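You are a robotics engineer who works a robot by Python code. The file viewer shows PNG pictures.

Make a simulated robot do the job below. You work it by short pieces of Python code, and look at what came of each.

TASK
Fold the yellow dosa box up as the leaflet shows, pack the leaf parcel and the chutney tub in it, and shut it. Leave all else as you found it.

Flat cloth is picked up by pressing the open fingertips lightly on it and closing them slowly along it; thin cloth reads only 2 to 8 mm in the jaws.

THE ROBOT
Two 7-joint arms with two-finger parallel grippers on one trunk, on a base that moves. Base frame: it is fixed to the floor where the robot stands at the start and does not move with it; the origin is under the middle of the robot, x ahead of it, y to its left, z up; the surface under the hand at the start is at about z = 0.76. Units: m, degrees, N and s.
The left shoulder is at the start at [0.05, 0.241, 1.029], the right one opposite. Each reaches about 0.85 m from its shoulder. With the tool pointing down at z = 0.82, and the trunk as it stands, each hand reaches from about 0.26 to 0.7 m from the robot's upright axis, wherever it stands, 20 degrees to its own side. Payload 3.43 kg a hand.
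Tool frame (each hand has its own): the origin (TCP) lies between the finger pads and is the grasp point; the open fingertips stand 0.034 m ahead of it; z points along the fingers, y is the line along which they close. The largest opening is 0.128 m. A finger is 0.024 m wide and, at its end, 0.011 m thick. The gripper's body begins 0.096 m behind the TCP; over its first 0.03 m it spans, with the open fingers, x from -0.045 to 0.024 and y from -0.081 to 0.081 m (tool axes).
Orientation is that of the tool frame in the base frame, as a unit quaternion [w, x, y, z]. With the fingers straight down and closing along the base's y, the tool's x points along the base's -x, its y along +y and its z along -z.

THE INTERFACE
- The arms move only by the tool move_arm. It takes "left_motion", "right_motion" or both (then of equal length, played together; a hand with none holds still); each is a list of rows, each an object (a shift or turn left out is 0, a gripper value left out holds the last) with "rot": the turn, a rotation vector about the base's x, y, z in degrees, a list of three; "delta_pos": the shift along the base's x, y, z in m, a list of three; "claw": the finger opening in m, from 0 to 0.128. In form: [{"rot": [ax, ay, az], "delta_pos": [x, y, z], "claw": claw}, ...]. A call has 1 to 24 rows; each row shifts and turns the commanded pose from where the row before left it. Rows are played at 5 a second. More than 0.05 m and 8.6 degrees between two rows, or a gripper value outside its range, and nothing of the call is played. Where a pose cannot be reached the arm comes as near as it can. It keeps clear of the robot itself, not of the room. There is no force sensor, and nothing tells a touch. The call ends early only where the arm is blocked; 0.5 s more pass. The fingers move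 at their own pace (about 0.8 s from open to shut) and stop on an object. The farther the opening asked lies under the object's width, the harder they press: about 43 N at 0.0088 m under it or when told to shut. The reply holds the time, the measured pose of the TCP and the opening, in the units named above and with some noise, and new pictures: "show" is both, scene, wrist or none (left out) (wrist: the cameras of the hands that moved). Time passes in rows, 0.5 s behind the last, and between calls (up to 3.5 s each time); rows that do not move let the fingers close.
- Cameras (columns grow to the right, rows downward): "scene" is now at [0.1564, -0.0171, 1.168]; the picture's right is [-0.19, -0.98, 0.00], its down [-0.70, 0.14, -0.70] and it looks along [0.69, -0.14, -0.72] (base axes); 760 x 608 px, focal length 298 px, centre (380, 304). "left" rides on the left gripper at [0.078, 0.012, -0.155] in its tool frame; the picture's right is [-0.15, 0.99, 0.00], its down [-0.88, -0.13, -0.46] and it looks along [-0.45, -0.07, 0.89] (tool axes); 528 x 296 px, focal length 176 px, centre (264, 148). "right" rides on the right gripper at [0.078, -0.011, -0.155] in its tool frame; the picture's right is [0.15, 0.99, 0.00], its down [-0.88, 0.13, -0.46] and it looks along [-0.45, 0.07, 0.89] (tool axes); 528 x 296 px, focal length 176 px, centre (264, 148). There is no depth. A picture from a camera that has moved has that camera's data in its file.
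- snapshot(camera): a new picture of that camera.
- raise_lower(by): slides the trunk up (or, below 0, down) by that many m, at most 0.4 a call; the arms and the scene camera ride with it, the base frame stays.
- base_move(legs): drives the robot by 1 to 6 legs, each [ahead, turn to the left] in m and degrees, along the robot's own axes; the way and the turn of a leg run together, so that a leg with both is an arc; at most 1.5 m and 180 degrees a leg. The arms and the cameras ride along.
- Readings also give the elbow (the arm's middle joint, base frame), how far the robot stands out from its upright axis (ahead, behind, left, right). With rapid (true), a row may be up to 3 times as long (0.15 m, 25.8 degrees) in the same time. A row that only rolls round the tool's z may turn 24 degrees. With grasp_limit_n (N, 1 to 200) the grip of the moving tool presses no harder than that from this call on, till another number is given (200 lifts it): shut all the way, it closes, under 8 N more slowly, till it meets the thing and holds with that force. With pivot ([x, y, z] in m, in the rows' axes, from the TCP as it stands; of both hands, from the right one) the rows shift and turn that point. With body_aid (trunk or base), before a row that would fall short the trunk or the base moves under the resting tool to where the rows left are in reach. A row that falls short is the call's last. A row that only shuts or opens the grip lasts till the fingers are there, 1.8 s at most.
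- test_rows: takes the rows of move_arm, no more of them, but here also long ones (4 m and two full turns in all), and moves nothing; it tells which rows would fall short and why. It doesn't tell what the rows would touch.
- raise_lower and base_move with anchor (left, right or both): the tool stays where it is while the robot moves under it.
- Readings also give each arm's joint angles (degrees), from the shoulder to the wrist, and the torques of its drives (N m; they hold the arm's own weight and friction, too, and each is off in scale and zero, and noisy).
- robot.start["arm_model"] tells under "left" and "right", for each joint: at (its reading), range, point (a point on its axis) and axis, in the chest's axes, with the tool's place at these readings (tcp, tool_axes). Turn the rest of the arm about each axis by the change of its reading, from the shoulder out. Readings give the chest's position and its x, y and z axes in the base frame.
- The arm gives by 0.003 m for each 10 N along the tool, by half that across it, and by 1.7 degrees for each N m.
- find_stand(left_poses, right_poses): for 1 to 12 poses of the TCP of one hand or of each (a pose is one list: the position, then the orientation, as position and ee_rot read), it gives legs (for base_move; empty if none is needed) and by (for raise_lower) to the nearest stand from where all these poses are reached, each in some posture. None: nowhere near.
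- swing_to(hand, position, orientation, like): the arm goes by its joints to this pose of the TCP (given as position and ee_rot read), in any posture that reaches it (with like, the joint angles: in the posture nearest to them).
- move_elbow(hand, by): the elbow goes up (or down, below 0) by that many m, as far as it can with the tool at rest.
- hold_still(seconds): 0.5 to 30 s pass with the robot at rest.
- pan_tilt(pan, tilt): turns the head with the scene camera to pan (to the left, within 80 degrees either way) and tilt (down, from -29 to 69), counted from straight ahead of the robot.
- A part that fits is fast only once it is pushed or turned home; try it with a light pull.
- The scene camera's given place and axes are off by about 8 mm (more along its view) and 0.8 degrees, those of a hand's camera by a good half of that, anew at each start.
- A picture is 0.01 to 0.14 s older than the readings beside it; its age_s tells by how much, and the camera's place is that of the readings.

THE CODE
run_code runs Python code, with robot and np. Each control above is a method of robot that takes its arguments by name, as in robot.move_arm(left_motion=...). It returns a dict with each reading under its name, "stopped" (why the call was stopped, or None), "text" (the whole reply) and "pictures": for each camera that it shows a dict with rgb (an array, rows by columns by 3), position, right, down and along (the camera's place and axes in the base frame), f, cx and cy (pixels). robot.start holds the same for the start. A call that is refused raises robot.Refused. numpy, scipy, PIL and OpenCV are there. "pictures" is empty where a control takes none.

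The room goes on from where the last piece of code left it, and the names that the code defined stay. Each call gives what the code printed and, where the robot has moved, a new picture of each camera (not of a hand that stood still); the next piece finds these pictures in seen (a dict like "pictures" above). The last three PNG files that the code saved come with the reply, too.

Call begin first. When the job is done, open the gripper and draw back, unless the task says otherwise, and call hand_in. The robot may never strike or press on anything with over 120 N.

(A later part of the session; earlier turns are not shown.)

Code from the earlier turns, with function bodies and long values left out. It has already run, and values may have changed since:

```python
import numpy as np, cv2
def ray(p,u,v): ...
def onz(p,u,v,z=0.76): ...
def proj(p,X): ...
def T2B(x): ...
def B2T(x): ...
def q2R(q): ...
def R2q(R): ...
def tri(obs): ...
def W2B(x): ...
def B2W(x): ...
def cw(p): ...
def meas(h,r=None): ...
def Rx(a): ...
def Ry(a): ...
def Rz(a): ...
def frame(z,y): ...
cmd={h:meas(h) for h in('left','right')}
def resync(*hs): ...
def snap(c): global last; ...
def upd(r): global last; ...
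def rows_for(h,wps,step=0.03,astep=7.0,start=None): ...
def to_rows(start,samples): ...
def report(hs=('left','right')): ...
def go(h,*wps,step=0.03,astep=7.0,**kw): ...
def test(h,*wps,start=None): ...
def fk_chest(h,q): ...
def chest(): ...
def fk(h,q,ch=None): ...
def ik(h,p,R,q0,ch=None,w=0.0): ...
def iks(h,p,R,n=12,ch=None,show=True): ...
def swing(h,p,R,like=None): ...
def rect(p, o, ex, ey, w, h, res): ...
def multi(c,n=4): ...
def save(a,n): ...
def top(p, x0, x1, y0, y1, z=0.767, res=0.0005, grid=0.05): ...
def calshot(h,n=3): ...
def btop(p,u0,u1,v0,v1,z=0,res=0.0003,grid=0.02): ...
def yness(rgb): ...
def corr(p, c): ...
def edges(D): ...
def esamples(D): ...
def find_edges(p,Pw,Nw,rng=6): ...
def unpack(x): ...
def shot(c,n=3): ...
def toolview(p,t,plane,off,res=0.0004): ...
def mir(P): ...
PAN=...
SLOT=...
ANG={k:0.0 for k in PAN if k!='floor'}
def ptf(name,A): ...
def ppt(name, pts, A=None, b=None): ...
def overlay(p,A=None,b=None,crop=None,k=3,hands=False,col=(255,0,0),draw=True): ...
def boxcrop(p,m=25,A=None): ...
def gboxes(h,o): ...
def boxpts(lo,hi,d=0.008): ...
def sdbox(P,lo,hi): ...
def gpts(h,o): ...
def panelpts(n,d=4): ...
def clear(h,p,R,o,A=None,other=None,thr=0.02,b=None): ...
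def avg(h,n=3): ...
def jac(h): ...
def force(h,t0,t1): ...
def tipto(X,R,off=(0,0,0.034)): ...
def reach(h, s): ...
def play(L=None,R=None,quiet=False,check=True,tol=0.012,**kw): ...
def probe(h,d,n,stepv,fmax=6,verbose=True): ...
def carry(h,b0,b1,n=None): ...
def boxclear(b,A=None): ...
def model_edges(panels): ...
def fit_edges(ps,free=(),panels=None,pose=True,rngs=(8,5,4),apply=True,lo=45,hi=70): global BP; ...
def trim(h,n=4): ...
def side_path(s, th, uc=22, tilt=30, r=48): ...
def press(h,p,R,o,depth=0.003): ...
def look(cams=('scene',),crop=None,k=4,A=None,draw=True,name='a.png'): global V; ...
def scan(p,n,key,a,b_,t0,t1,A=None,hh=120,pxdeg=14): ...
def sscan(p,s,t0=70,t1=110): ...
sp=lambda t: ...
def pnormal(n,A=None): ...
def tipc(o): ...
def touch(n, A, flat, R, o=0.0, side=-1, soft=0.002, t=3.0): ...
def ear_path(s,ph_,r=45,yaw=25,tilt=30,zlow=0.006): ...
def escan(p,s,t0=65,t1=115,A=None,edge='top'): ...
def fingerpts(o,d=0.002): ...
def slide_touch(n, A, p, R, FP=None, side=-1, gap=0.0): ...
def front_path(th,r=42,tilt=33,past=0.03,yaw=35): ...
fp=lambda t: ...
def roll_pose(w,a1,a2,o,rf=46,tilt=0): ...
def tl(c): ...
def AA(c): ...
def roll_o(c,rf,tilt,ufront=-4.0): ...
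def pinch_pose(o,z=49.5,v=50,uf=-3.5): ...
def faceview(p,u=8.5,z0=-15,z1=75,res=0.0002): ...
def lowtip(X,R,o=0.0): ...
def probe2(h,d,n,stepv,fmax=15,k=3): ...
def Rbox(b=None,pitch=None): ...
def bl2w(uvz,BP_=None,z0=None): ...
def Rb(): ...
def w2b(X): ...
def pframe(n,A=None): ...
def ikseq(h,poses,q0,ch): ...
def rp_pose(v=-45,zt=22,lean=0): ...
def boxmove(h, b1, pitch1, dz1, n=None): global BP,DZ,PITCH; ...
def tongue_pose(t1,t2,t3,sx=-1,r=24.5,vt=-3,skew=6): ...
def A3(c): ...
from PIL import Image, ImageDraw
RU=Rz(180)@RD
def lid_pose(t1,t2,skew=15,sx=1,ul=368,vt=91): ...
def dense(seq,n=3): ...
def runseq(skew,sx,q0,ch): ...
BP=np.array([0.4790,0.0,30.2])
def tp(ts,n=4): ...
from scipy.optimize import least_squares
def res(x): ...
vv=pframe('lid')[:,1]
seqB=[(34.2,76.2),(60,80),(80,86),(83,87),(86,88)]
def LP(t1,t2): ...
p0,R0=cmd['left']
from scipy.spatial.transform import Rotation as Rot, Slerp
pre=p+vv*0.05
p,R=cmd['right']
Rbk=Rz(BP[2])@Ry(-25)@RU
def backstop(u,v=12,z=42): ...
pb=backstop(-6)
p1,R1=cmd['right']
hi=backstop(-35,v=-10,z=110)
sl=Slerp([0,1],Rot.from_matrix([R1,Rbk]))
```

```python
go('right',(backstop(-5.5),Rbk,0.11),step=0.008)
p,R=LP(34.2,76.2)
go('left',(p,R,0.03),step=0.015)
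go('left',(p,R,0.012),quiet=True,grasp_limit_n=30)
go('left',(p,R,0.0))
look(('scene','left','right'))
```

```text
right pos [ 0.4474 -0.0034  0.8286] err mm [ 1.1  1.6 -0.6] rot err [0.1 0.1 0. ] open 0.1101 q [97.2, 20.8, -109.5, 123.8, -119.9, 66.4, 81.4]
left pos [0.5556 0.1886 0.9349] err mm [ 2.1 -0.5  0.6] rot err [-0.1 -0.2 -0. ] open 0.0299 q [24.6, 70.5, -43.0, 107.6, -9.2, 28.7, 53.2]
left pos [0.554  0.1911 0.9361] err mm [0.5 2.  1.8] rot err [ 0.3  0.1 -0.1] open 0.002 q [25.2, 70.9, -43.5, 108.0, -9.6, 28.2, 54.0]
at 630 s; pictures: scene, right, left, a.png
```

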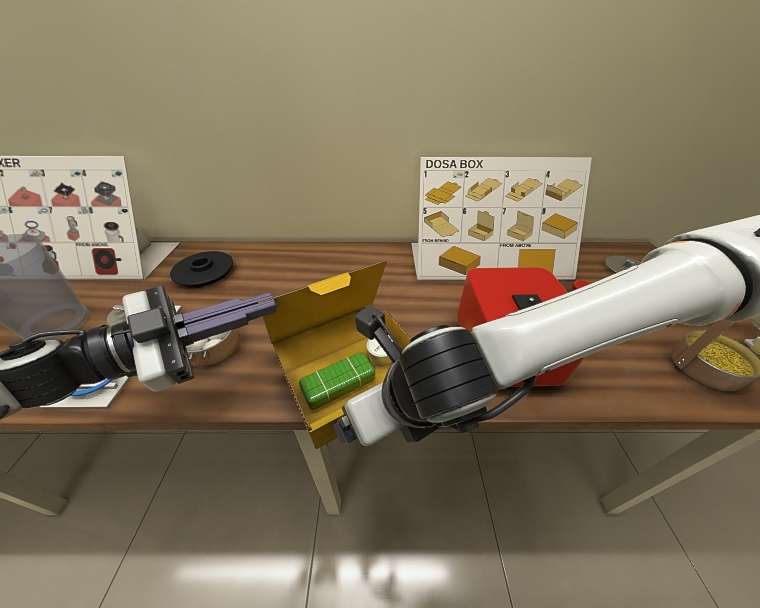

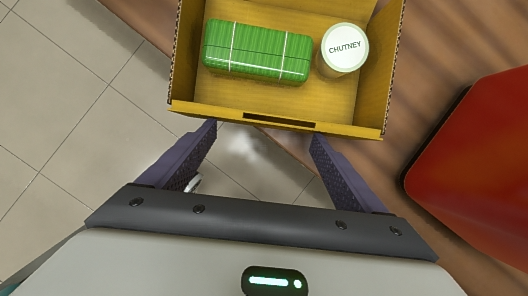

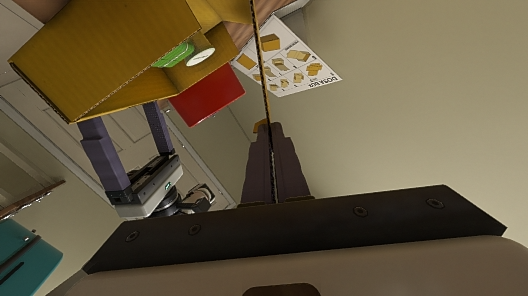

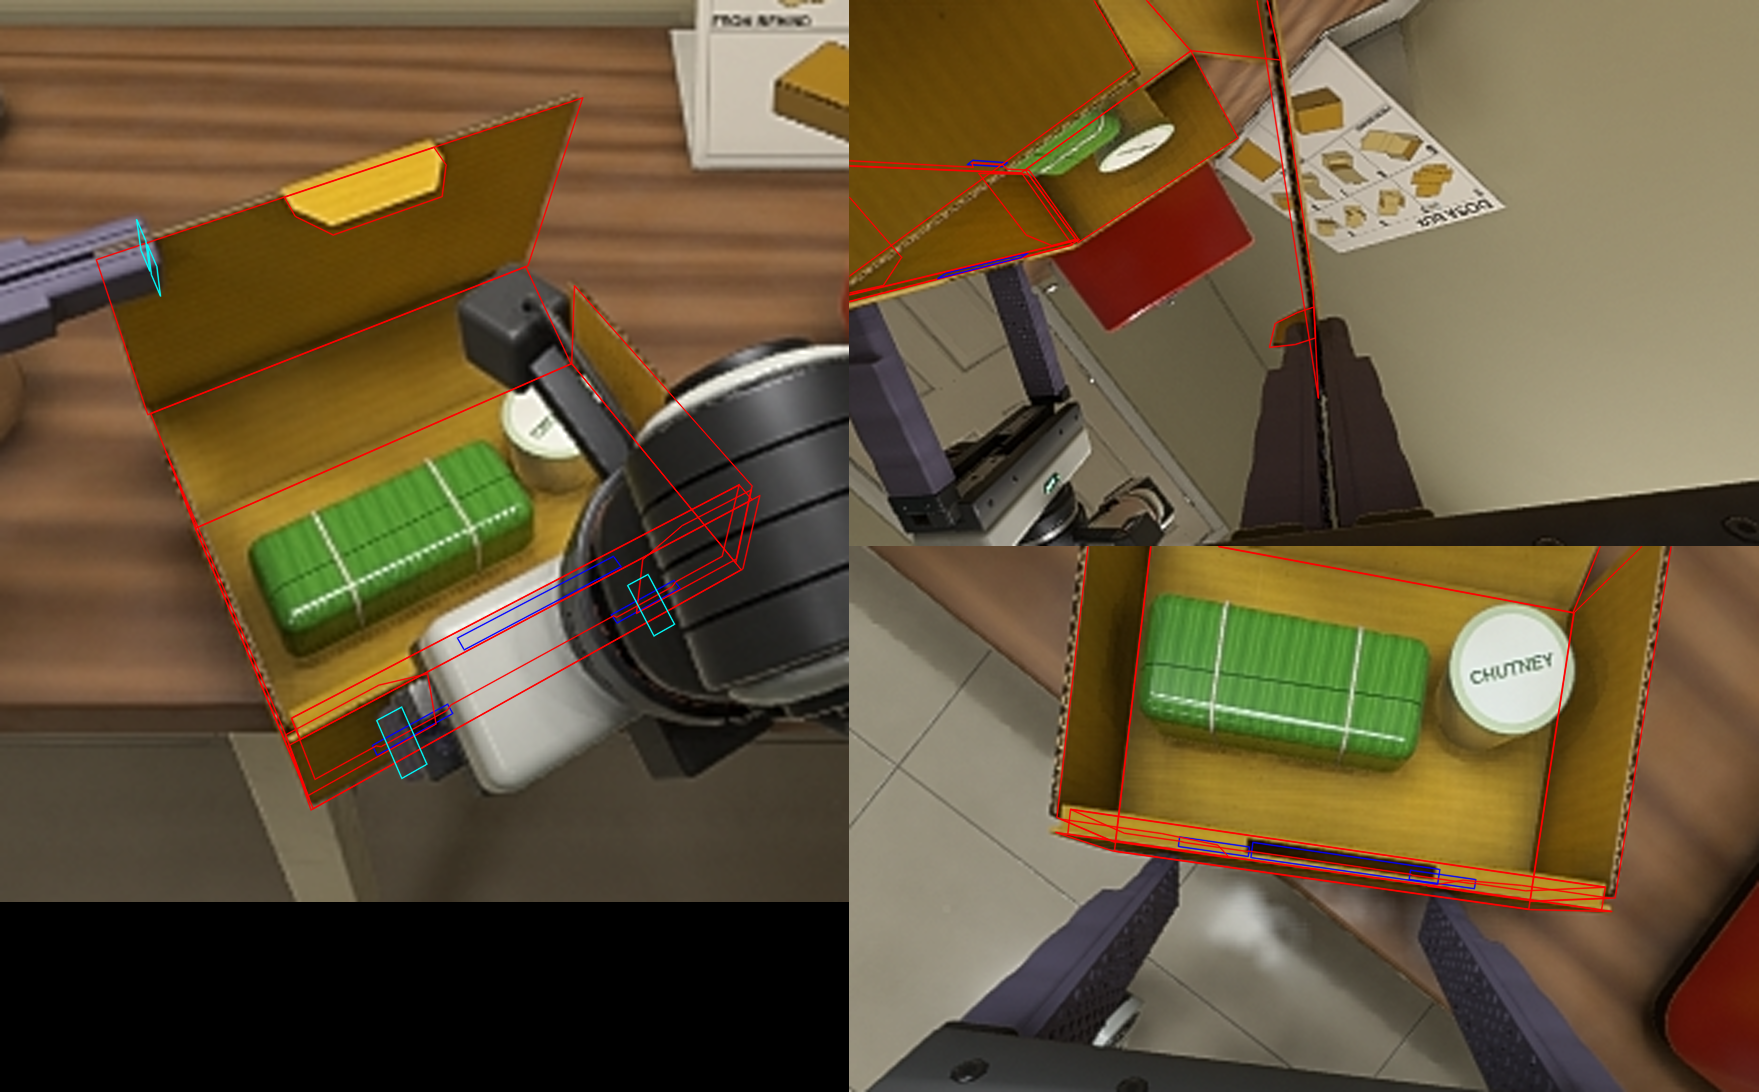

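```python
def lps(ts,n): return [LP(*t) for t in dense(ts,n)[1:]]
go('left',*lps([(34.2,76.2),(55,80),(72,85)],7),step=0.012,astep=3)
ANG.update(back=72,lid=85)
report()
look(('scene','left','right'))
```

```text
left pos [0.4546 0.1316 0.8807] err mm [1.8 1.1 1.7] rot err [0.3 0.  0.1] open 0.002 q [-13.6, 60.7, -20.3, 124.1, -20.1, 18.7, -2.2]
left pos [0.4546 0.1316 0.8807] err mm [1.8 1.1 1.7] rot err [0.3 0.  0.1] open 0.002 q [-13.6, 60.7, -20.3, 124.1, -20.1, 18.7, -2.2]
right pos [ 0.4489 -0.0031  0.8294] err mm [2.5 2.  0.2] rot err [-0.   0.1 -0. ] open 0.1101 q [97.2, 20.9, -109.5, 123.7, -119.8, 66.3, 81.2]
at 636 s; pictures: scene, left, a.png
```

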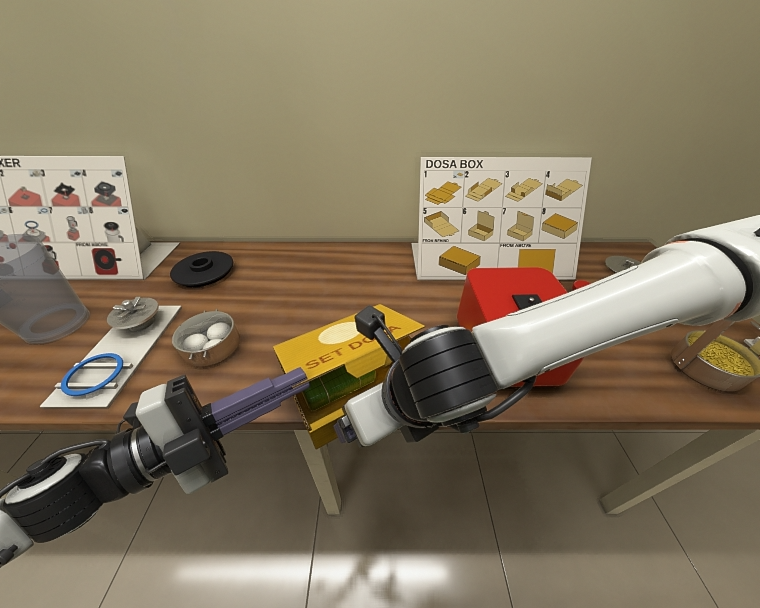

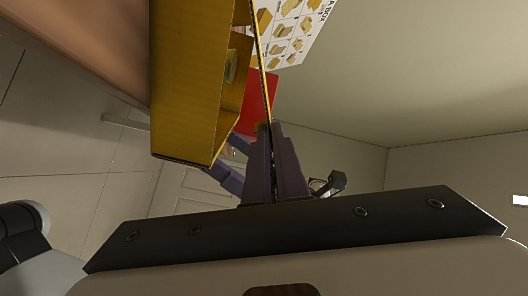

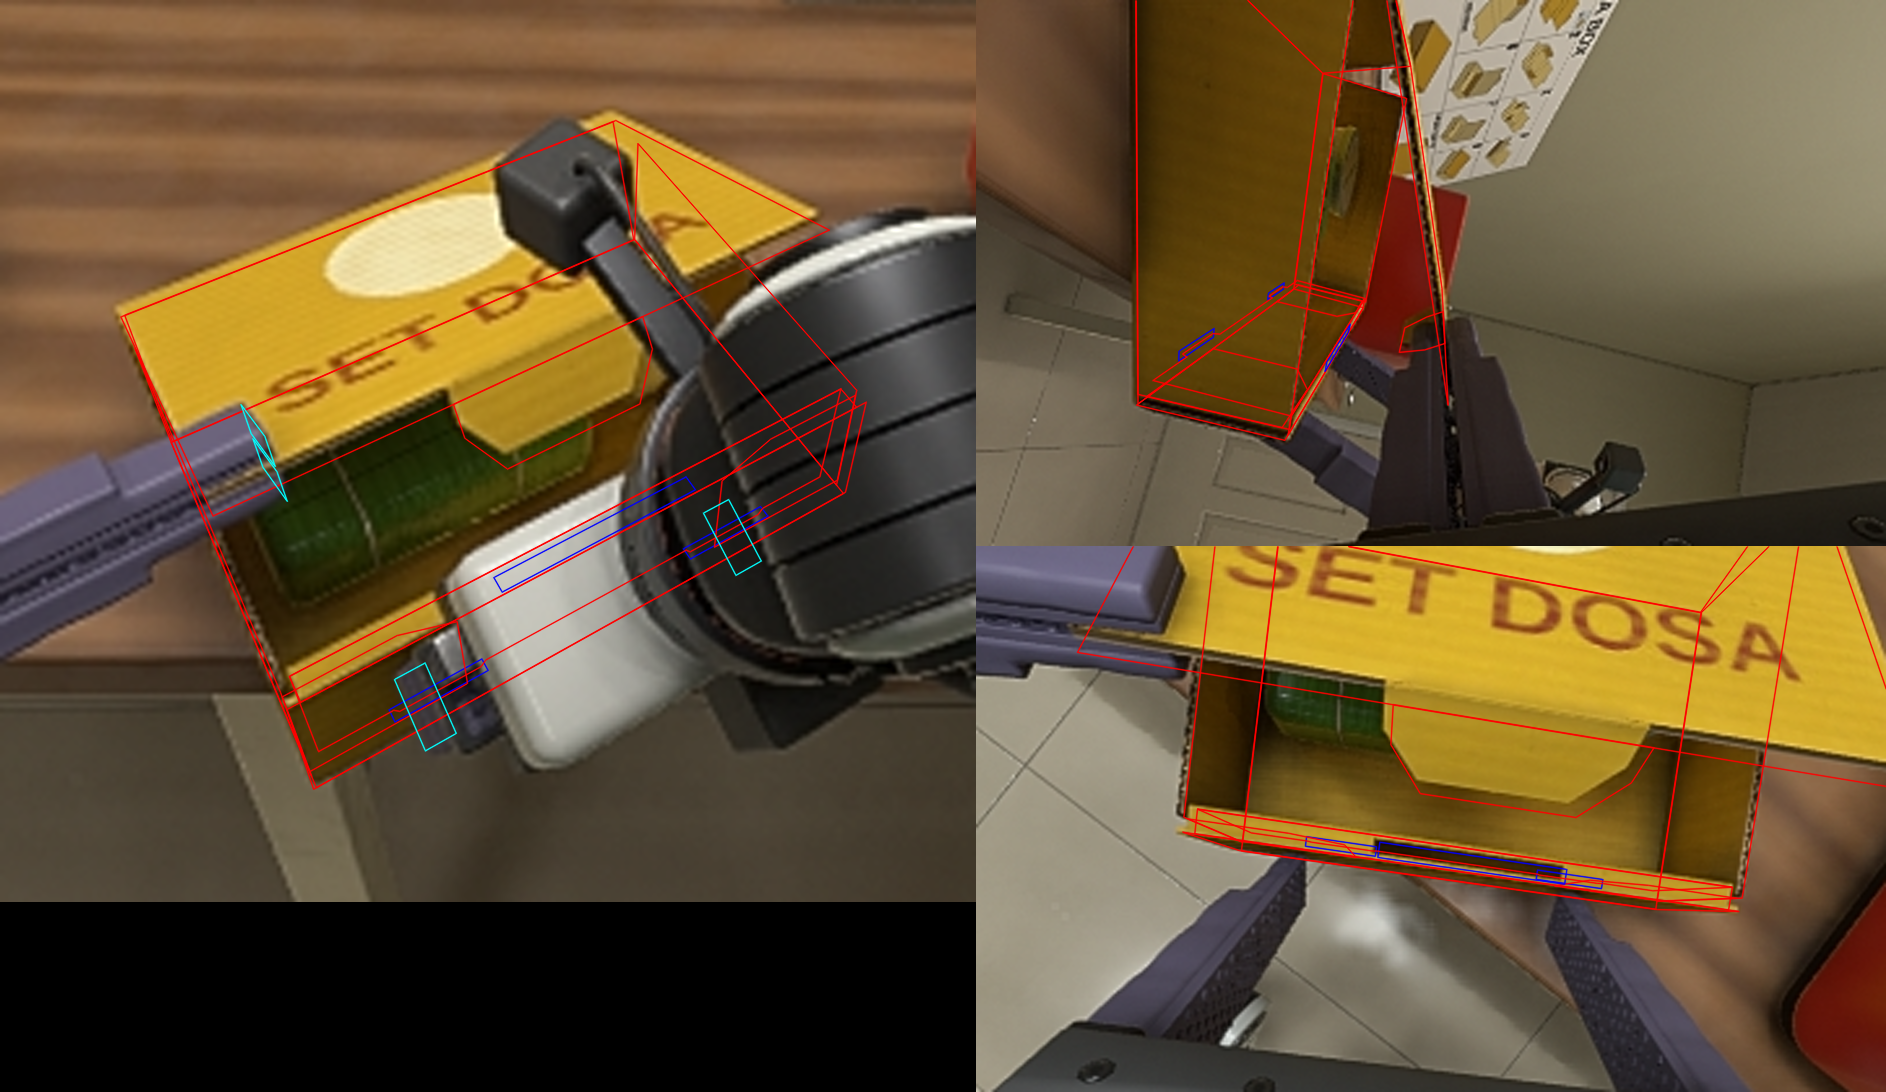

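```python
print(SLOT)
def tipuz(t1,t2,t3=80): return w2b(ppt('tongue',(410,0),A3((t1,t2,t3))))[[0,2]]
print(PAN['spine'])
sp=PAN['spine'][3]
print([w2b(ppt('spine',x)).round(1) for x in sp])
def solve_tip(u,z):
    return least_squares(lambda x: tipuz(*x)-[u,z],[82,86]).x
for z in (75,70,65,60,55,50): print(z,solve_tip(0,z).round(1))
t_=solve_tip(0,75)
go('left',*lps([(72,85),tuple(t_)],5),step=0.01,astep=3)
ANG.update(back=t_[0]-3,lid=t_[1]+1.5)
ps=shot('scene'); pl=shot('left'); pr=shot('right')
print(fit_edges([ps,pl,pr],free=('back','lid'),pose=True,rngs=(5,3,3)))
look(('scene','left','right'))
```

```text
{'floor': [[(4.5, 43.5), (9.5, 43.5), (9.5, 80), (4.5, 80)], [(4.5, -43.5), (9.5, -43.5), (9.5, -80), (4.5, -80)]], 'spine': [[(-64.5, -38), (-70.5, -38), (-70.5, 38), (-64.5, 38)]]}
('front', (-63.5, 0), (0, 1, 0), [(-63.5, -108.5), (-63.5, 108.5), (-73, 108.5), (-73, -108.5)])
[array([  -3.6, -108.5,   61. ]), array([ -3.6, 108.5,  61. ]), array([  5.9, 108.5,  61.2]), array([   5.9, -108.5,   61.2])]
75 [81.7 84.7]
70 [81.4 86.7]
65 [81.3 88.5]
60 [81.3 90.2]
55 [81.4 91.8]
50 [81.7 93.2]
left pos [0.4384 0.1218 0.8584] err mm [ 1.1  0.3 -0.4] rot err [0.1 0.  0.2] open 0.002 q [-18.4, 55.3, -19.0, 123.3, -25.8, 20.4, -12.3]
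fit [ 0.4796 -0.0003 30.2595] {'back': 76.7, 'lid': 90.0} n 153 med 0.35
[ 0.4796 -0.0003 30.2595 76.6866 89.9893]
at 638 s; pictures: scene, left, a.png
```

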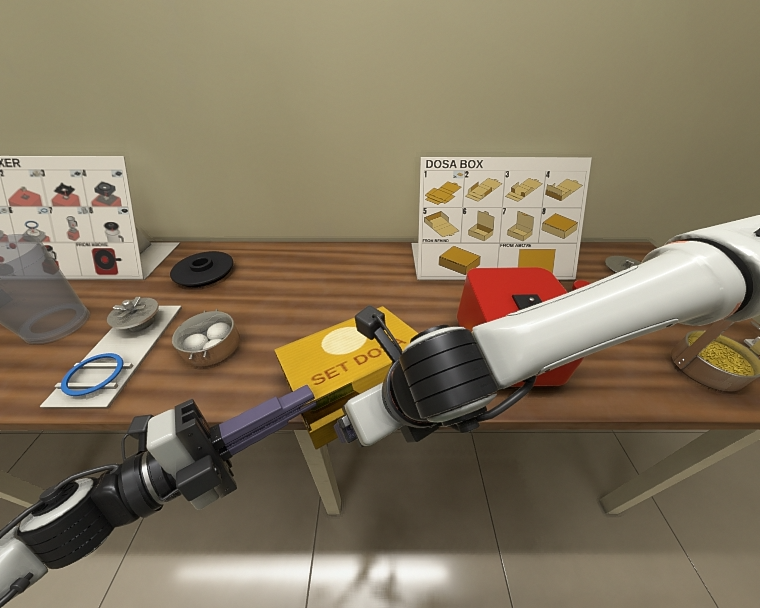

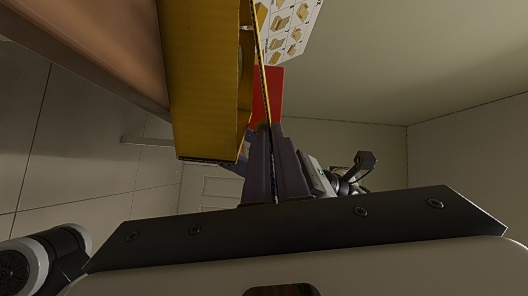

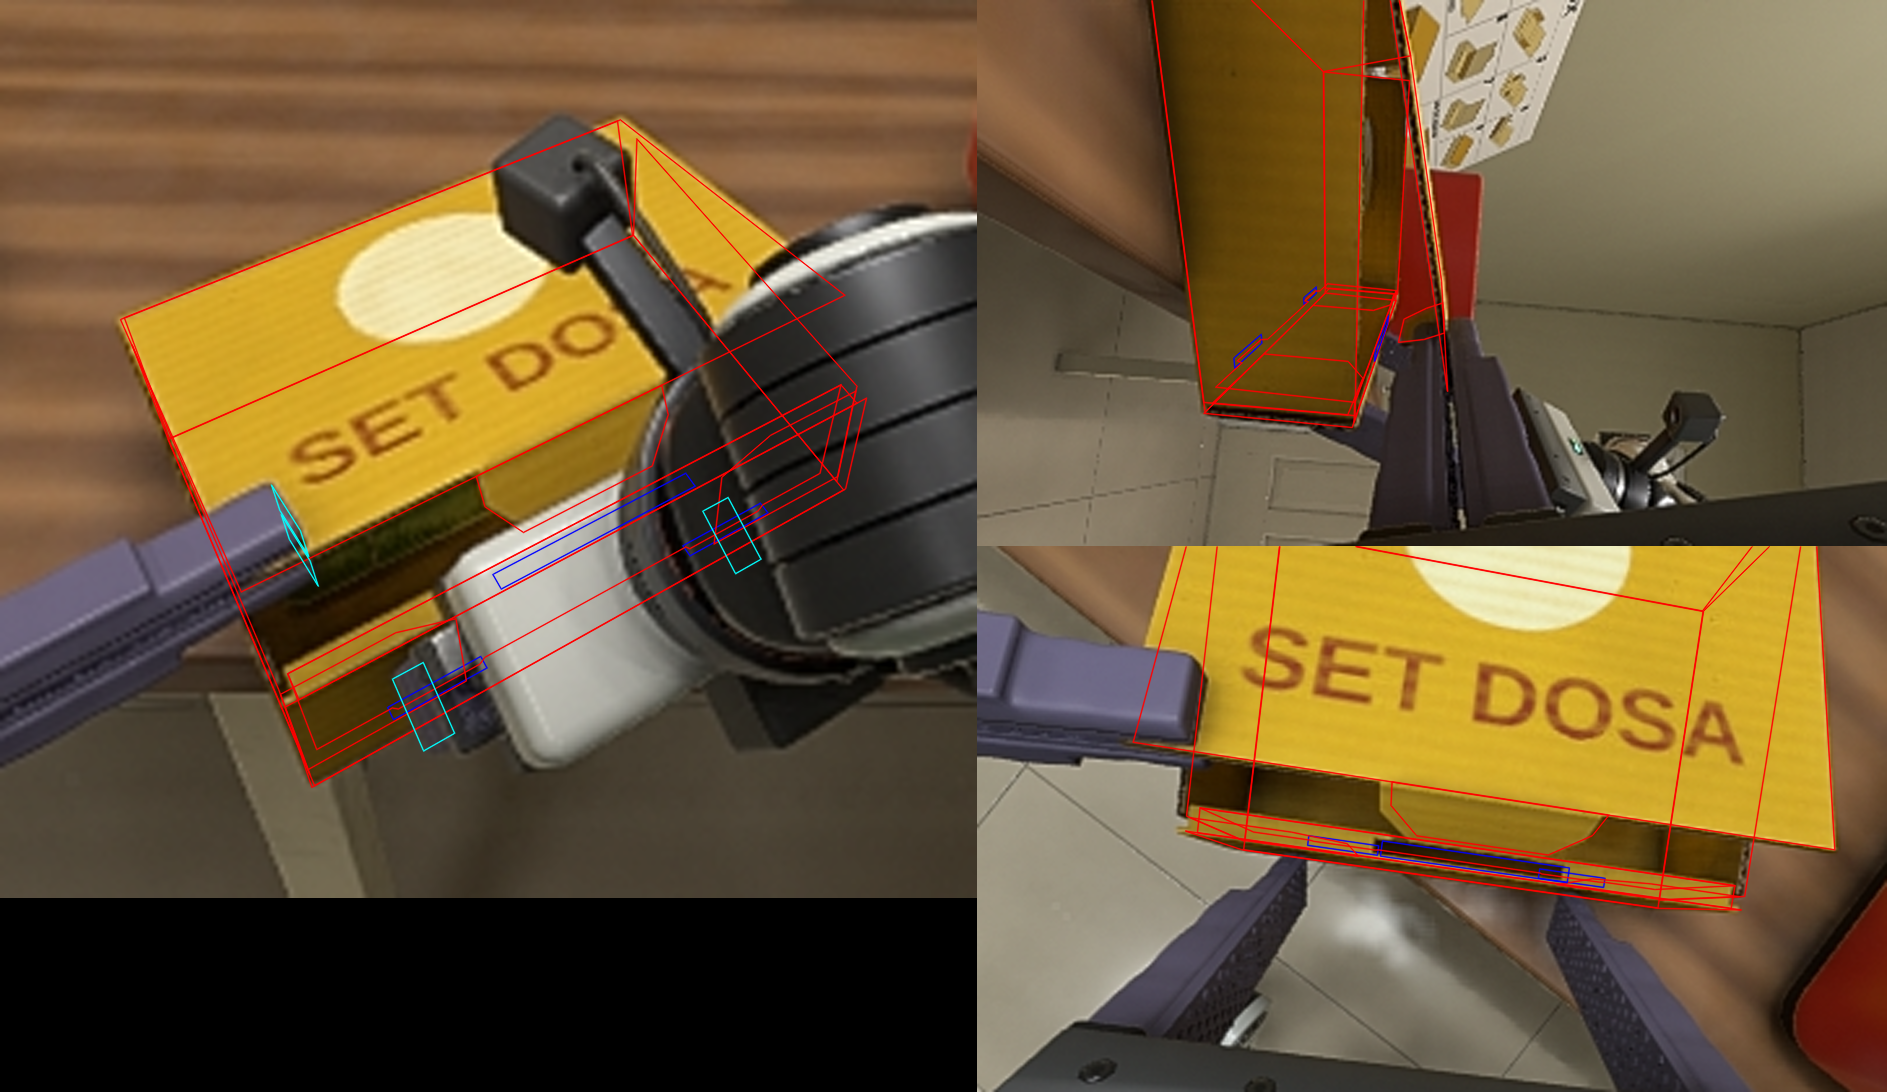

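```python
tc_=t_.copy()
def lidto(u,z,n=4):
    global tc_
    t=solve_tip(u,z)
    go('left',*lps([tuple(tc_),tuple(t)],n),step=0.01,astep=3)
    tc_=t; print('cmd',t.round(1))
def zoomR(name='z.png',box=(225,85,345,145),k=9,draw=False):
    pr=shot('right')
    im=Image.fromarray(pr['rgb']).crop(box).resize(((box[2]-box[0])*k,(box[3]-box[1])*k),Image.BICUBIC)
    im.save(name); return pr
lidto(-5,68)
ANG.update(back=tc_[0]-5,lid=tc_[1]+5.3)
ps=shot('scene'); pl=shot('left'); pr=zoomR()
print(fit_edges([ps,pl,pr],free=('back','lid'),pose=False,rngs=(5,3,3)))
print(tipuz(ANG['back'],ANG['lid']))
look(('left','right'))
```

```text
left pos [0.4338 0.1197 0.8531] err mm [1.2 1.6 0.2] rot err [0.1 0.  0.2] open 0.002 q [-19.6, 53.9, -18.8, 123.1, -27.3, 20.8, -15.0]
cmd [85.9 83.1]
fit [ 0.4796 -0.0003 30.2595] {'back': 80.2, 'lid': 89.0} n 145 med 0.35
[ 0.4796 -0.0003 30.2595 80.1877 88.956 ]
[ 1.2255 66.6354]
at 639 s; pictures: scene, left, z.png, a.png
```

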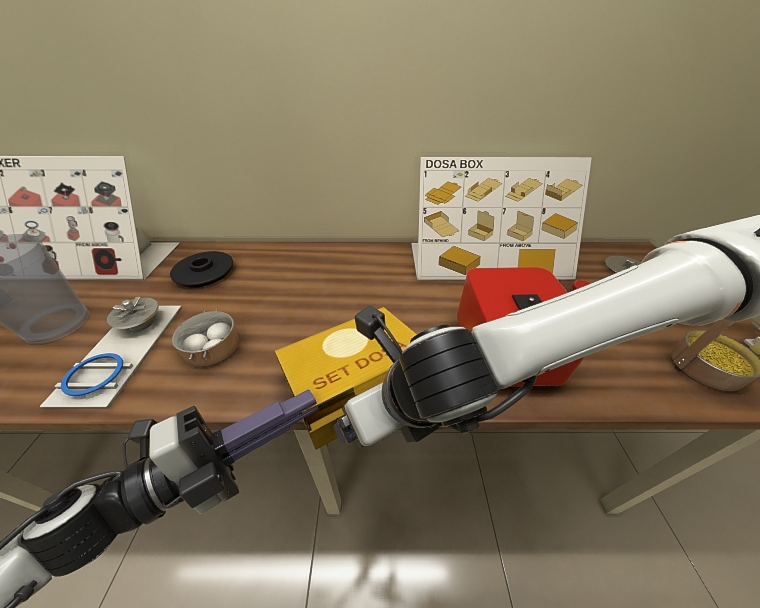

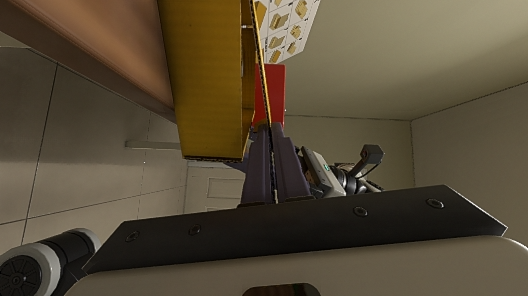

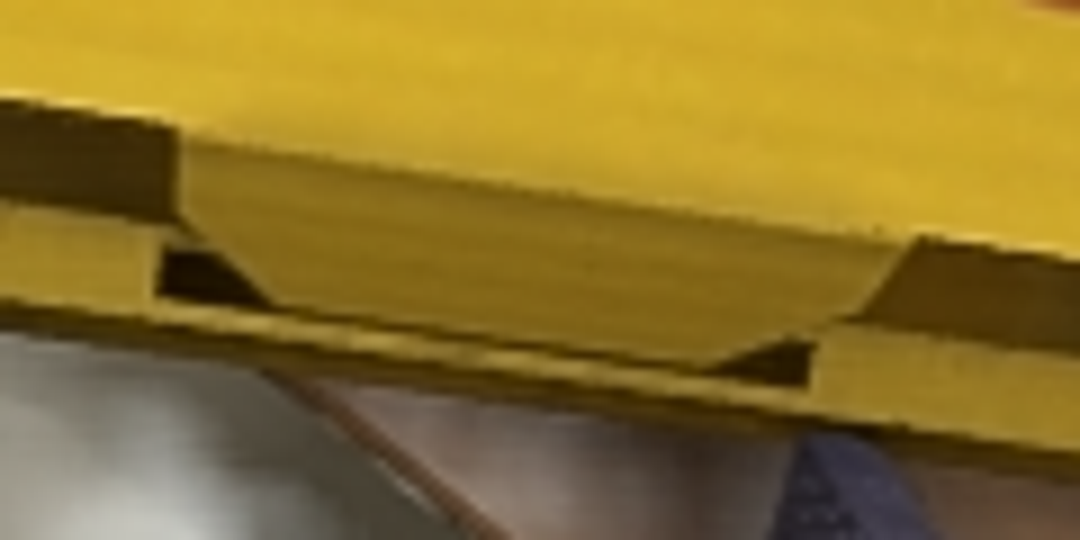

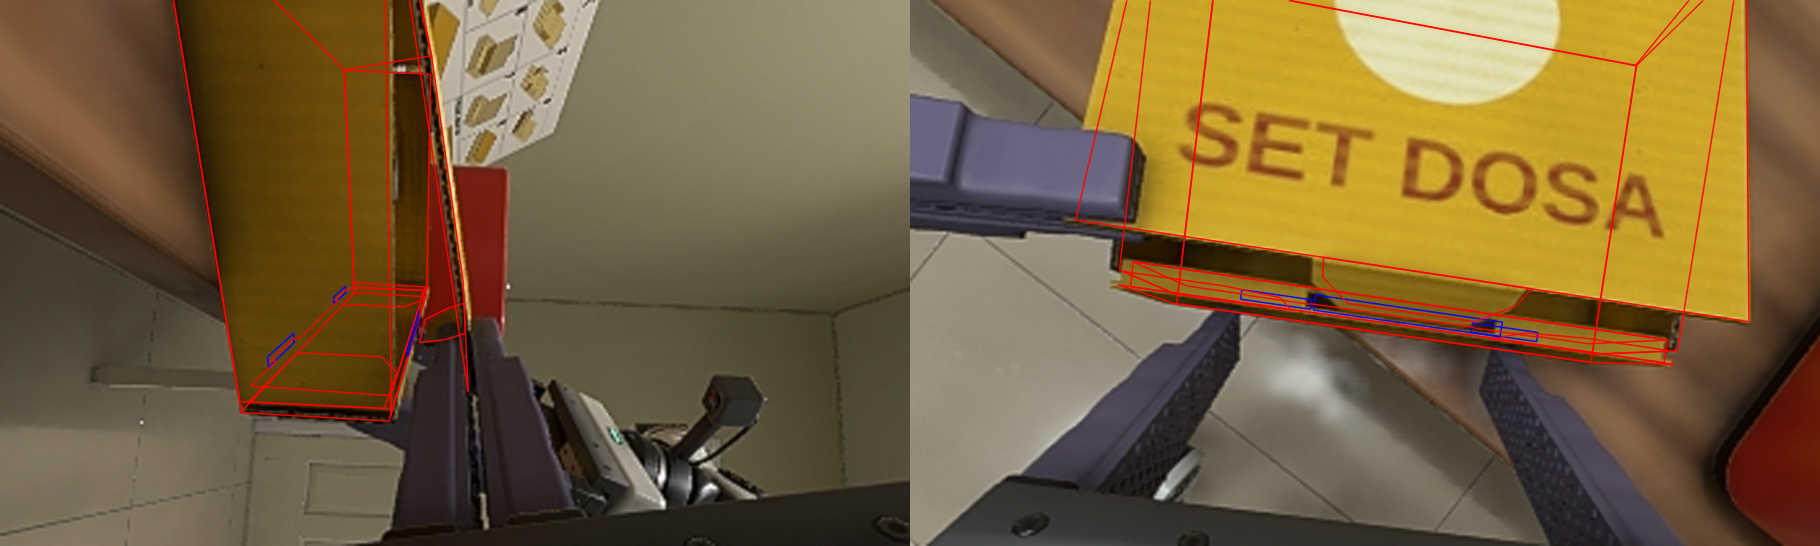

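```python
lidto(-4.8,63,3)
lidto(-5.3,59,3)
ANG.update(back=tc_[0]-5.7,lid=tc_[1]+5.9)
ps=shot('scene'); pl=shot('left'); pr=zoomR()
print(fit_edges([ps,pl,pr],free=('back','lid'),pose=False,rngs=(5,3,3)))
print(tipuz(ANG['back'],ANG['lid']))
look(('left','right'))
```

```text
left pos [0.4318 0.1189 0.8487] err mm [-0.3  1.1  0.1] rot err [ 0.1 -0.   0.2] open 0.002 q [-20.1, 52.6, -18.6, 122.5, -28.3, 21.5, -16.9]
cmd [85.6 85. ]
left pos [0.432  0.1185 0.8474] err mm [0.8 1.2 2.2] rot err [-0.   0.2  0.2] open 0.002 q [-20.2, 52.3, -18.6, 122.3, -28.8, 21.6, -17.7]
cmd [86.1 85.9]
fit [ 0.4796 -0.0003 30.2595] {'back': 80.7, 'lid': 90.5} n 147 med 0.36
[ 0.4796 -0.0003 30.2595 80.7433 90.4755]
[ 0.581  60.6661]
at 640 s; pictures: scene, left, z.png, a.png
```

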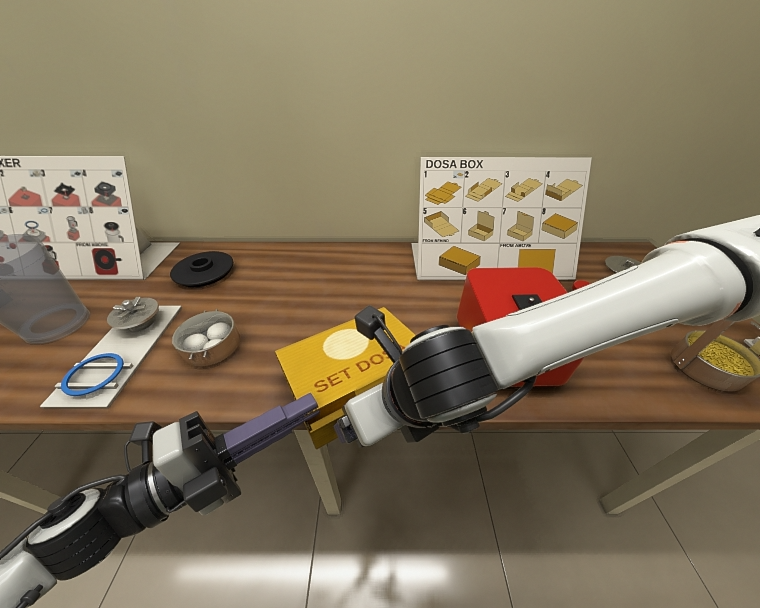

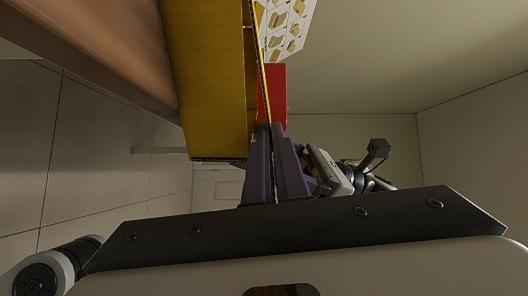

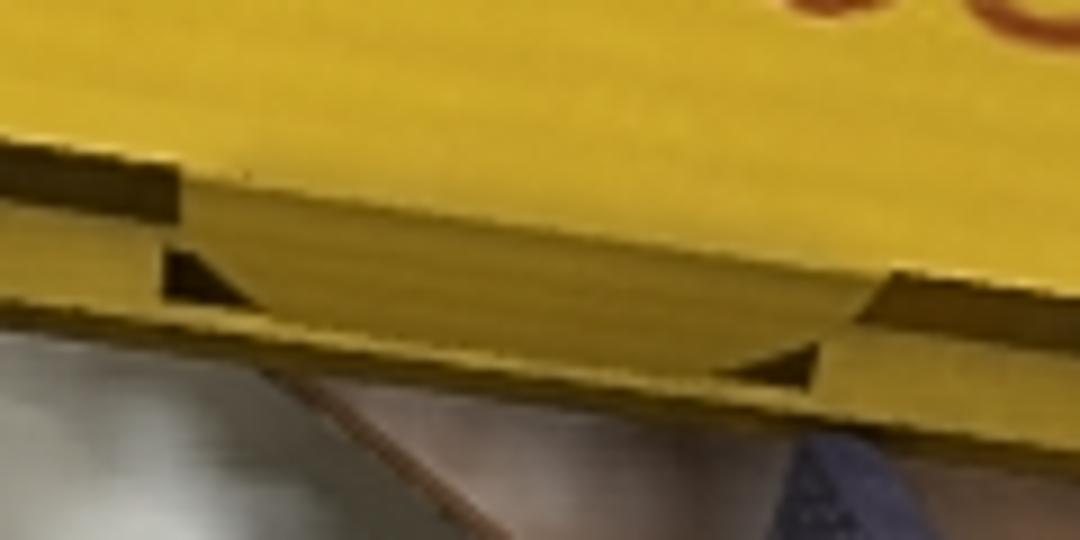

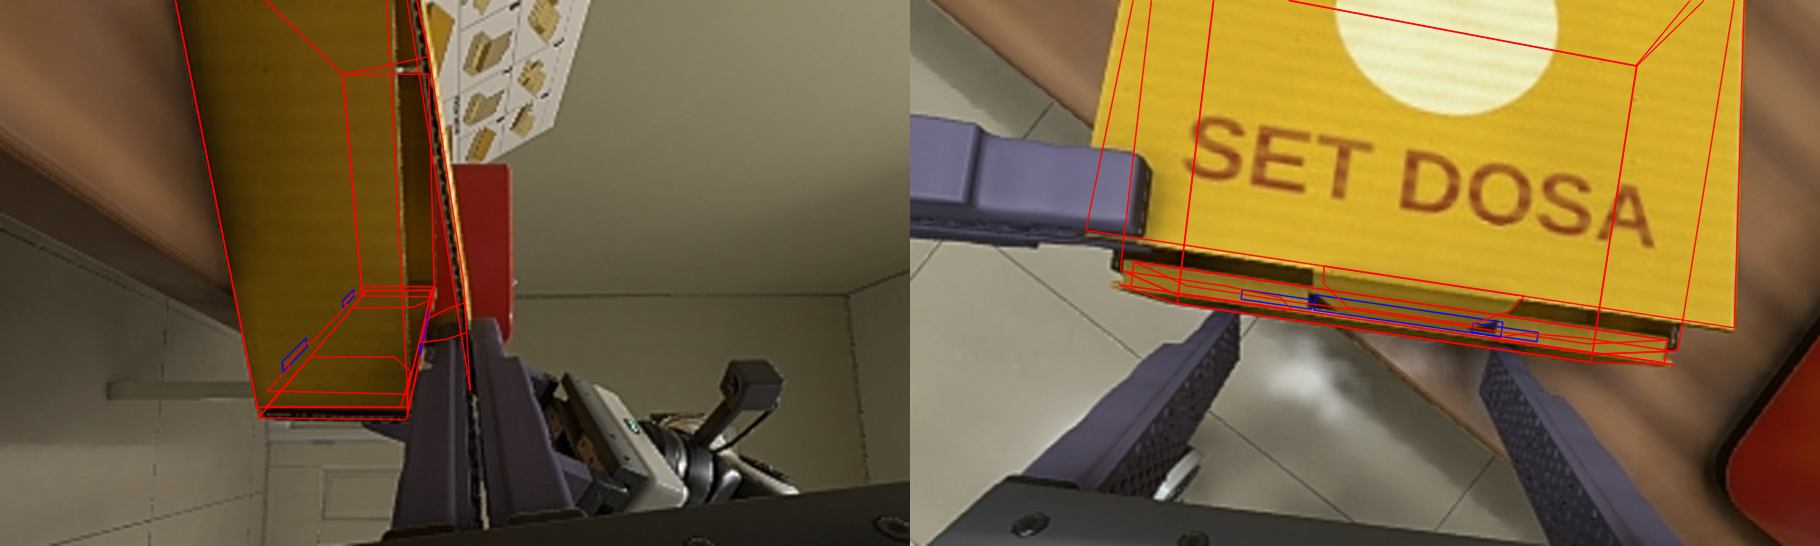

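```python
t0=avg('left')
lidto(-6.3,56,3)
lidto(-7.3,52,3)
t1_=avg('left')
try: print(force('left',t0,t1_))
except Exception as e: print('force?',e)
ANG.update(back=tc_[0]-5.7,lid=tc_[1]+5.5)
ps=shot('scene'); pl=shot('left'); pr=zoomR()
print(fit_edges([ps,pl,pr],free=('back','lid'),pose=False,rngs=(5,3,3)))
print(tipuz(ANG['back'],ANG['lid']))
look(('left','right'))
```

```text
left pos [0.4318 0.1182 0.8468] err mm [1.9 1.7 4.2] rot err [-0.3 -0.   0.4] open 0.002 q [-20.6, 51.4, -18.1, 121.9, -29.2, 22.5, -19.0]
cmd [87.1 85.9]
left pos [0.43   0.1187 0.8454] err mm [1.5 2.9 6.3] rot err [-1.  -0.5  0.4] open 0.002 q [-21.2, 49.9, -17.4, 121.0, -29.6, 23.9, -21.0]
cmd [88.2 86.2]
force? unsupported operand type(s) for -: 'tuple' and 'tuple'
fit [ 0.4796 -0.0003 30.2595] {'back': 73.7, 'lid': 101.8} n 132 med 0.45
[  0.4796  -0.0003  30.2595  73.7148 101.7862]
[ 8.7909 46.4339]
at 645 s; pictures: scene, z.png, a.png
```

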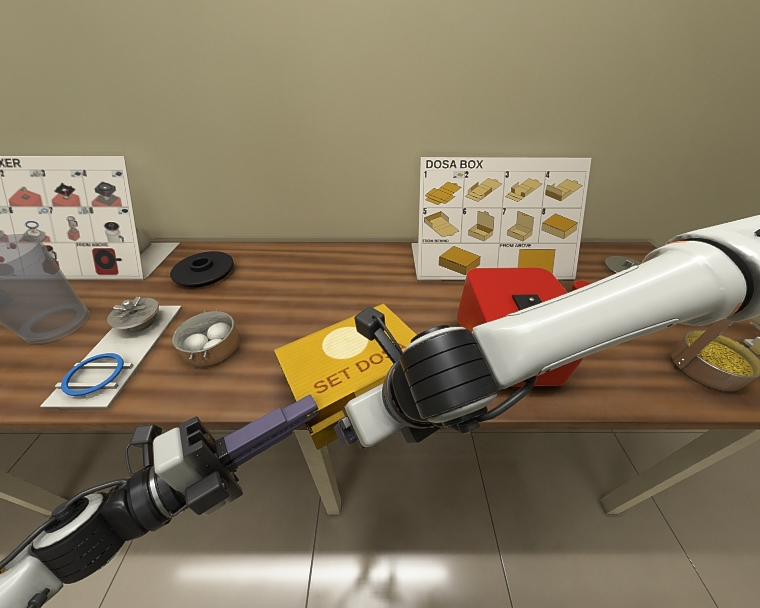

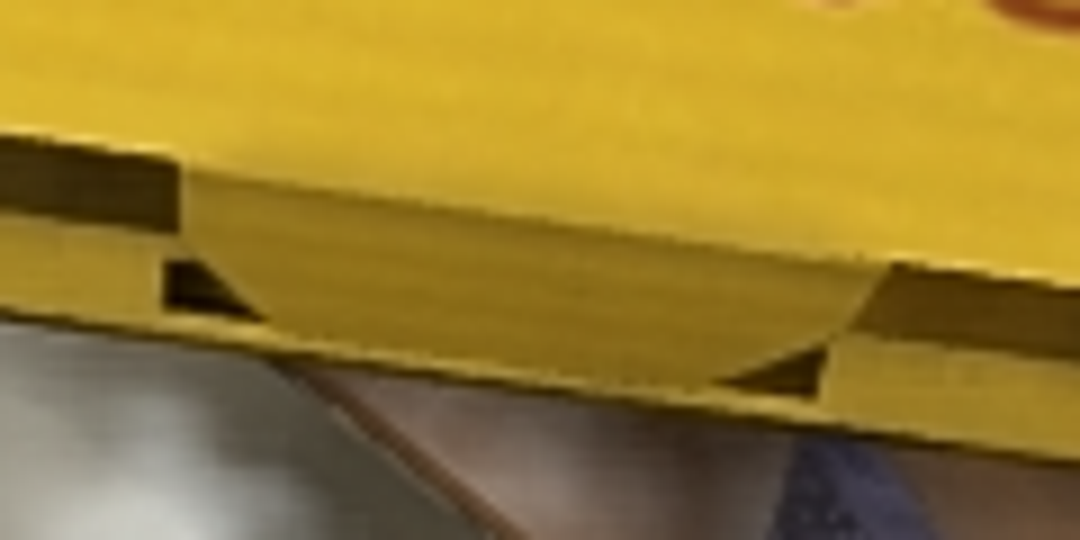

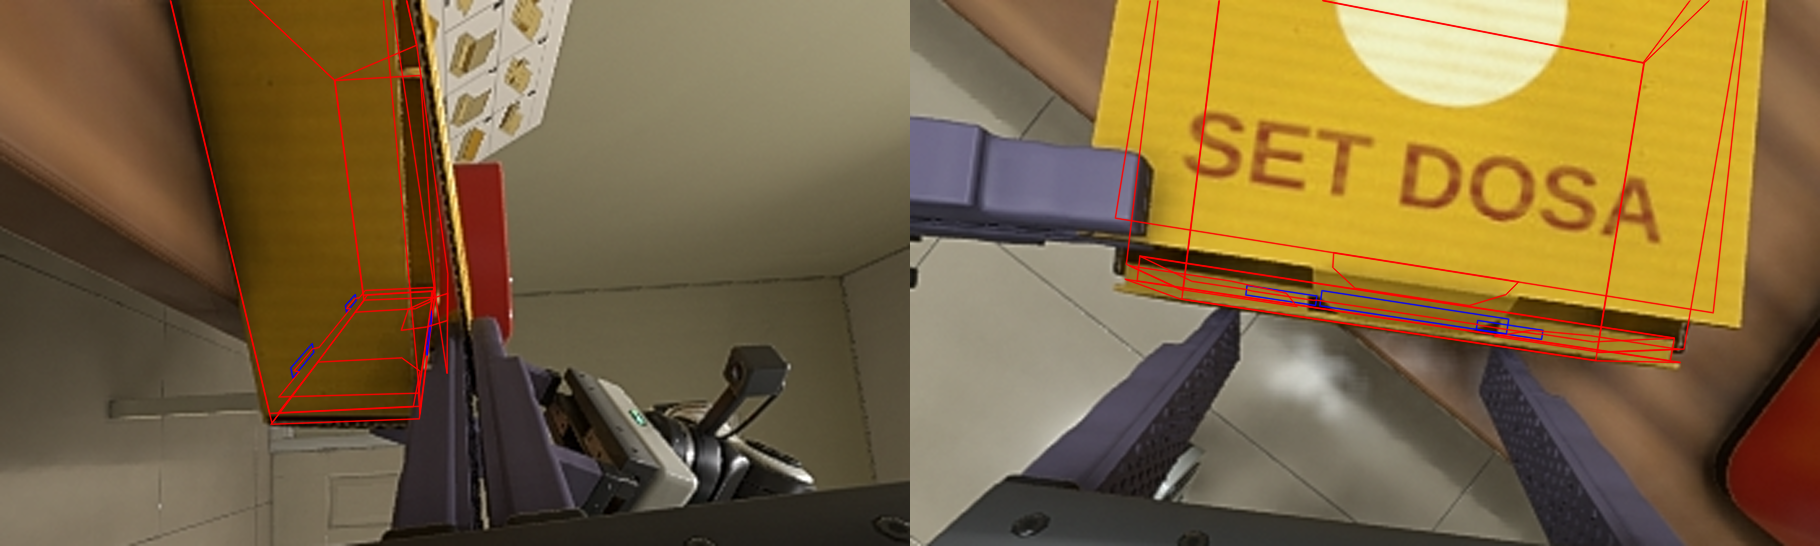

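```python
lidto(-5.3,62,3)
lidto(-3.2,68,3)
ANG.update(back=tc_[0]-5.7,lid=tc_[1]+5.9)
ps=shot('scene'); pl=shot('left'); pr=zoomR()
print(fit_edges([ps,pl,pr],free=('back','lid'),pose=True,rngs=(5,3,3)))
print(tipuz(ANG['back'],ANG['lid']))
look(('left','right'))
```

```text
left pos [0.432  0.1173 0.8478] err mm [ 0.5 -0.2  0.1] rot err [ 0.3 -0.2  0.4] open 0.002 q [-19.9, 52.6, -18.9, 122.5, -28.7, 21.3, -17.2]
cmd [86.1 84.9]
left pos [0.4348 0.1205 0.8533] err mm [0.7 1.4 0.4] rot err [ 0.1 -0.1  0.1] open 0.002 q [-19.2, 53.8, -18.9, 122.7, -27.3, 21.2, -14.9]
cmd [84.2 84.6]
fit [ 0.479  -0.0003 30.1645] {'back': 78.3, 'lid': 91.6} n 136 med 0.24
[ 0.479  -0.0003 30.1645 78.2618 91.6214]
[ 3.2837 64.0729]
at 647 s; pictures: scene, left, z.png, a.png
```

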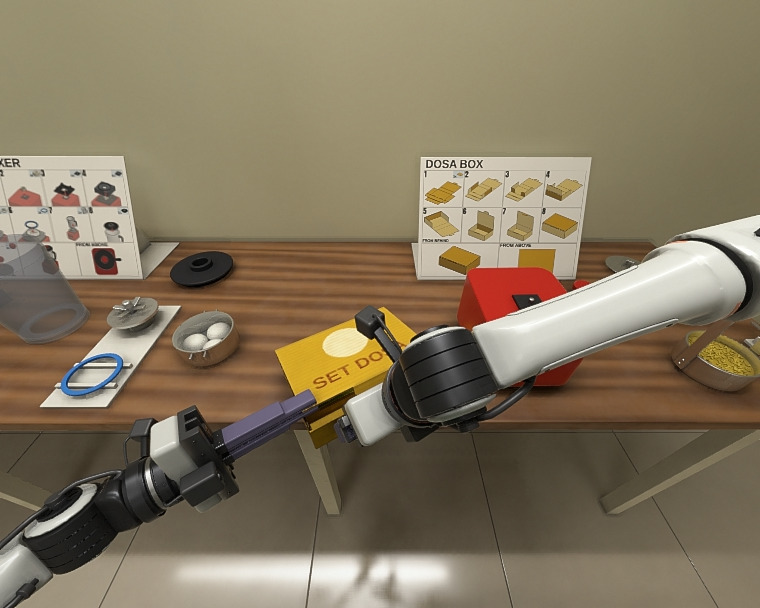

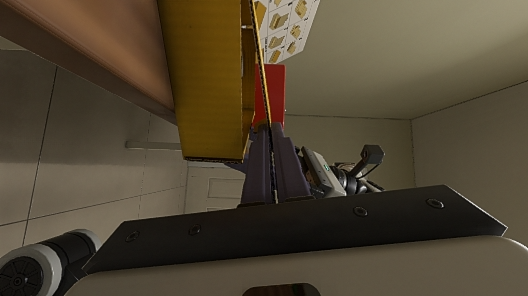

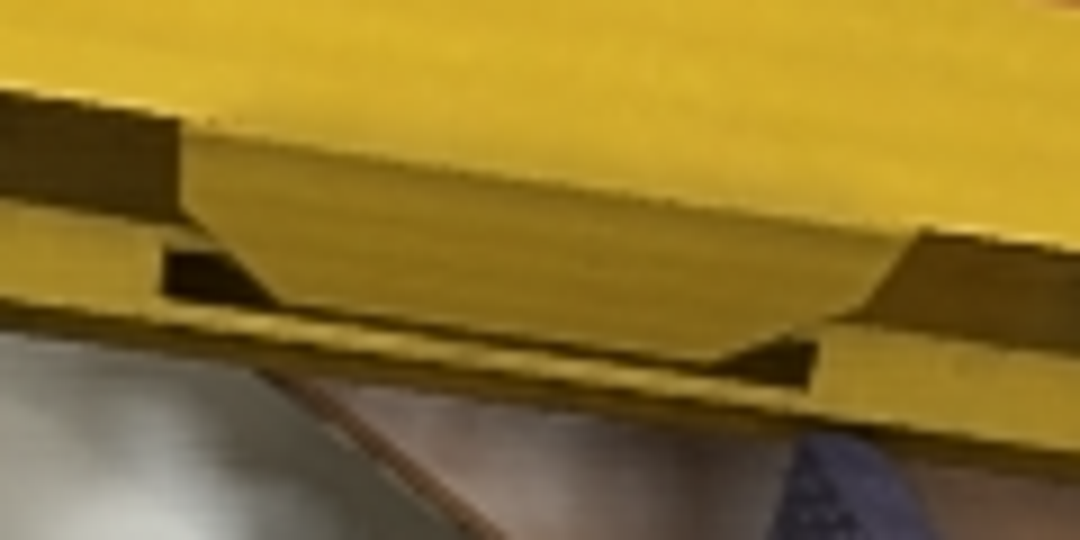

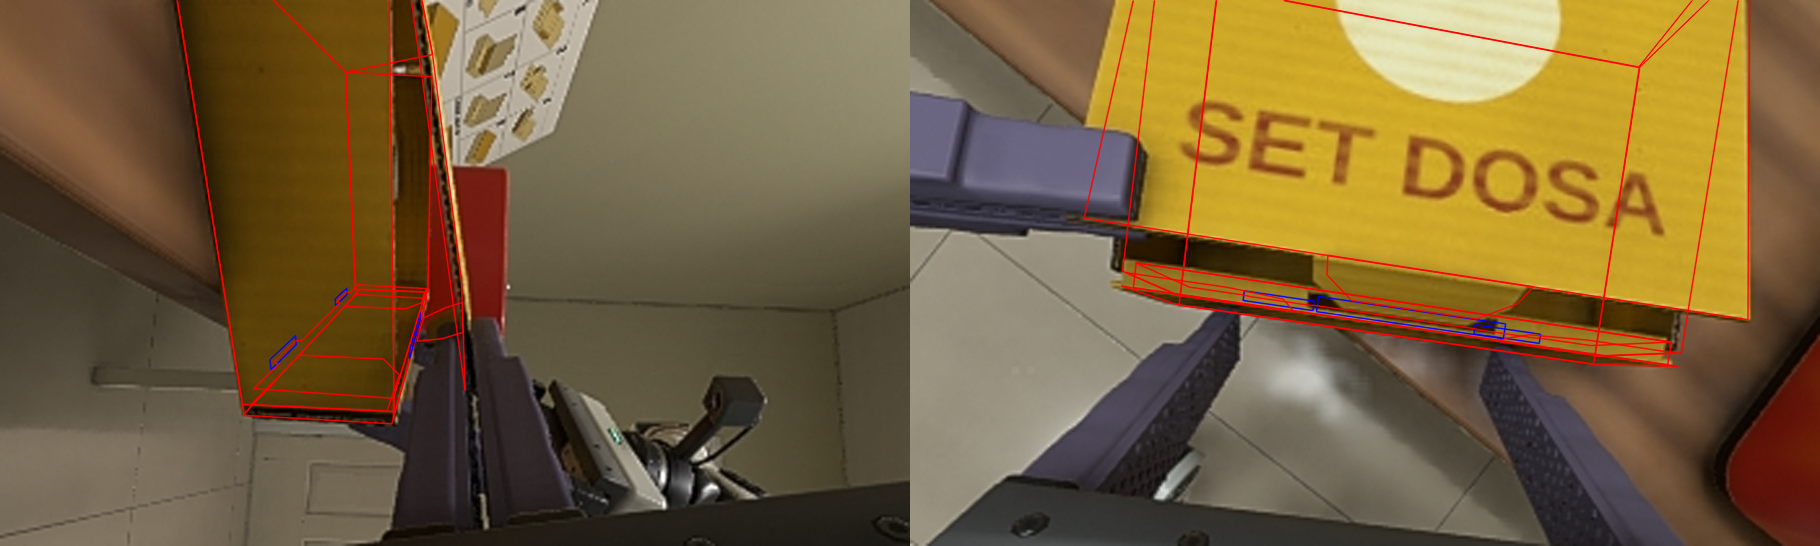

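```python
def zs(box=(235,108,325,135),k=12):
    pr=shot('right')
    return np.array(Image.fromarray(pr['rgb']).crop(box).resize(((box[2]-box[0])*k,(box[3]-box[1])*k),Image.BICUBIC))
ims=[zs()]
lidto(-1.3,65,2); ims.append(zs())
lidto(-1.3,62.5,2); ims.append(zs())
Image.fromarray(np.vstack(ims)).save('z.png')
```

```text
left pos [0.435  0.1211 0.85  ] err mm [ 0.   1.3 -0.3] rot err [ 0.2 -0.1  0.2] open 0.002 q [-19.2, 53.3, -18.8, 122.2, -27.7, 21.7, -15.8]
cmd [82.5 87.4]
left pos [0.4352 0.1198 0.8469] err mm [ 0.5  0.2 -1.2] rot err [ 0.2 -0.3  0.3] open 0.002 q [-19.3, 52.7, -18.9, 121.8, -28.4, 21.9, -16.8]
cmd [82.4 88.2]
at 649 s; pictures: scene, left, z.png
```

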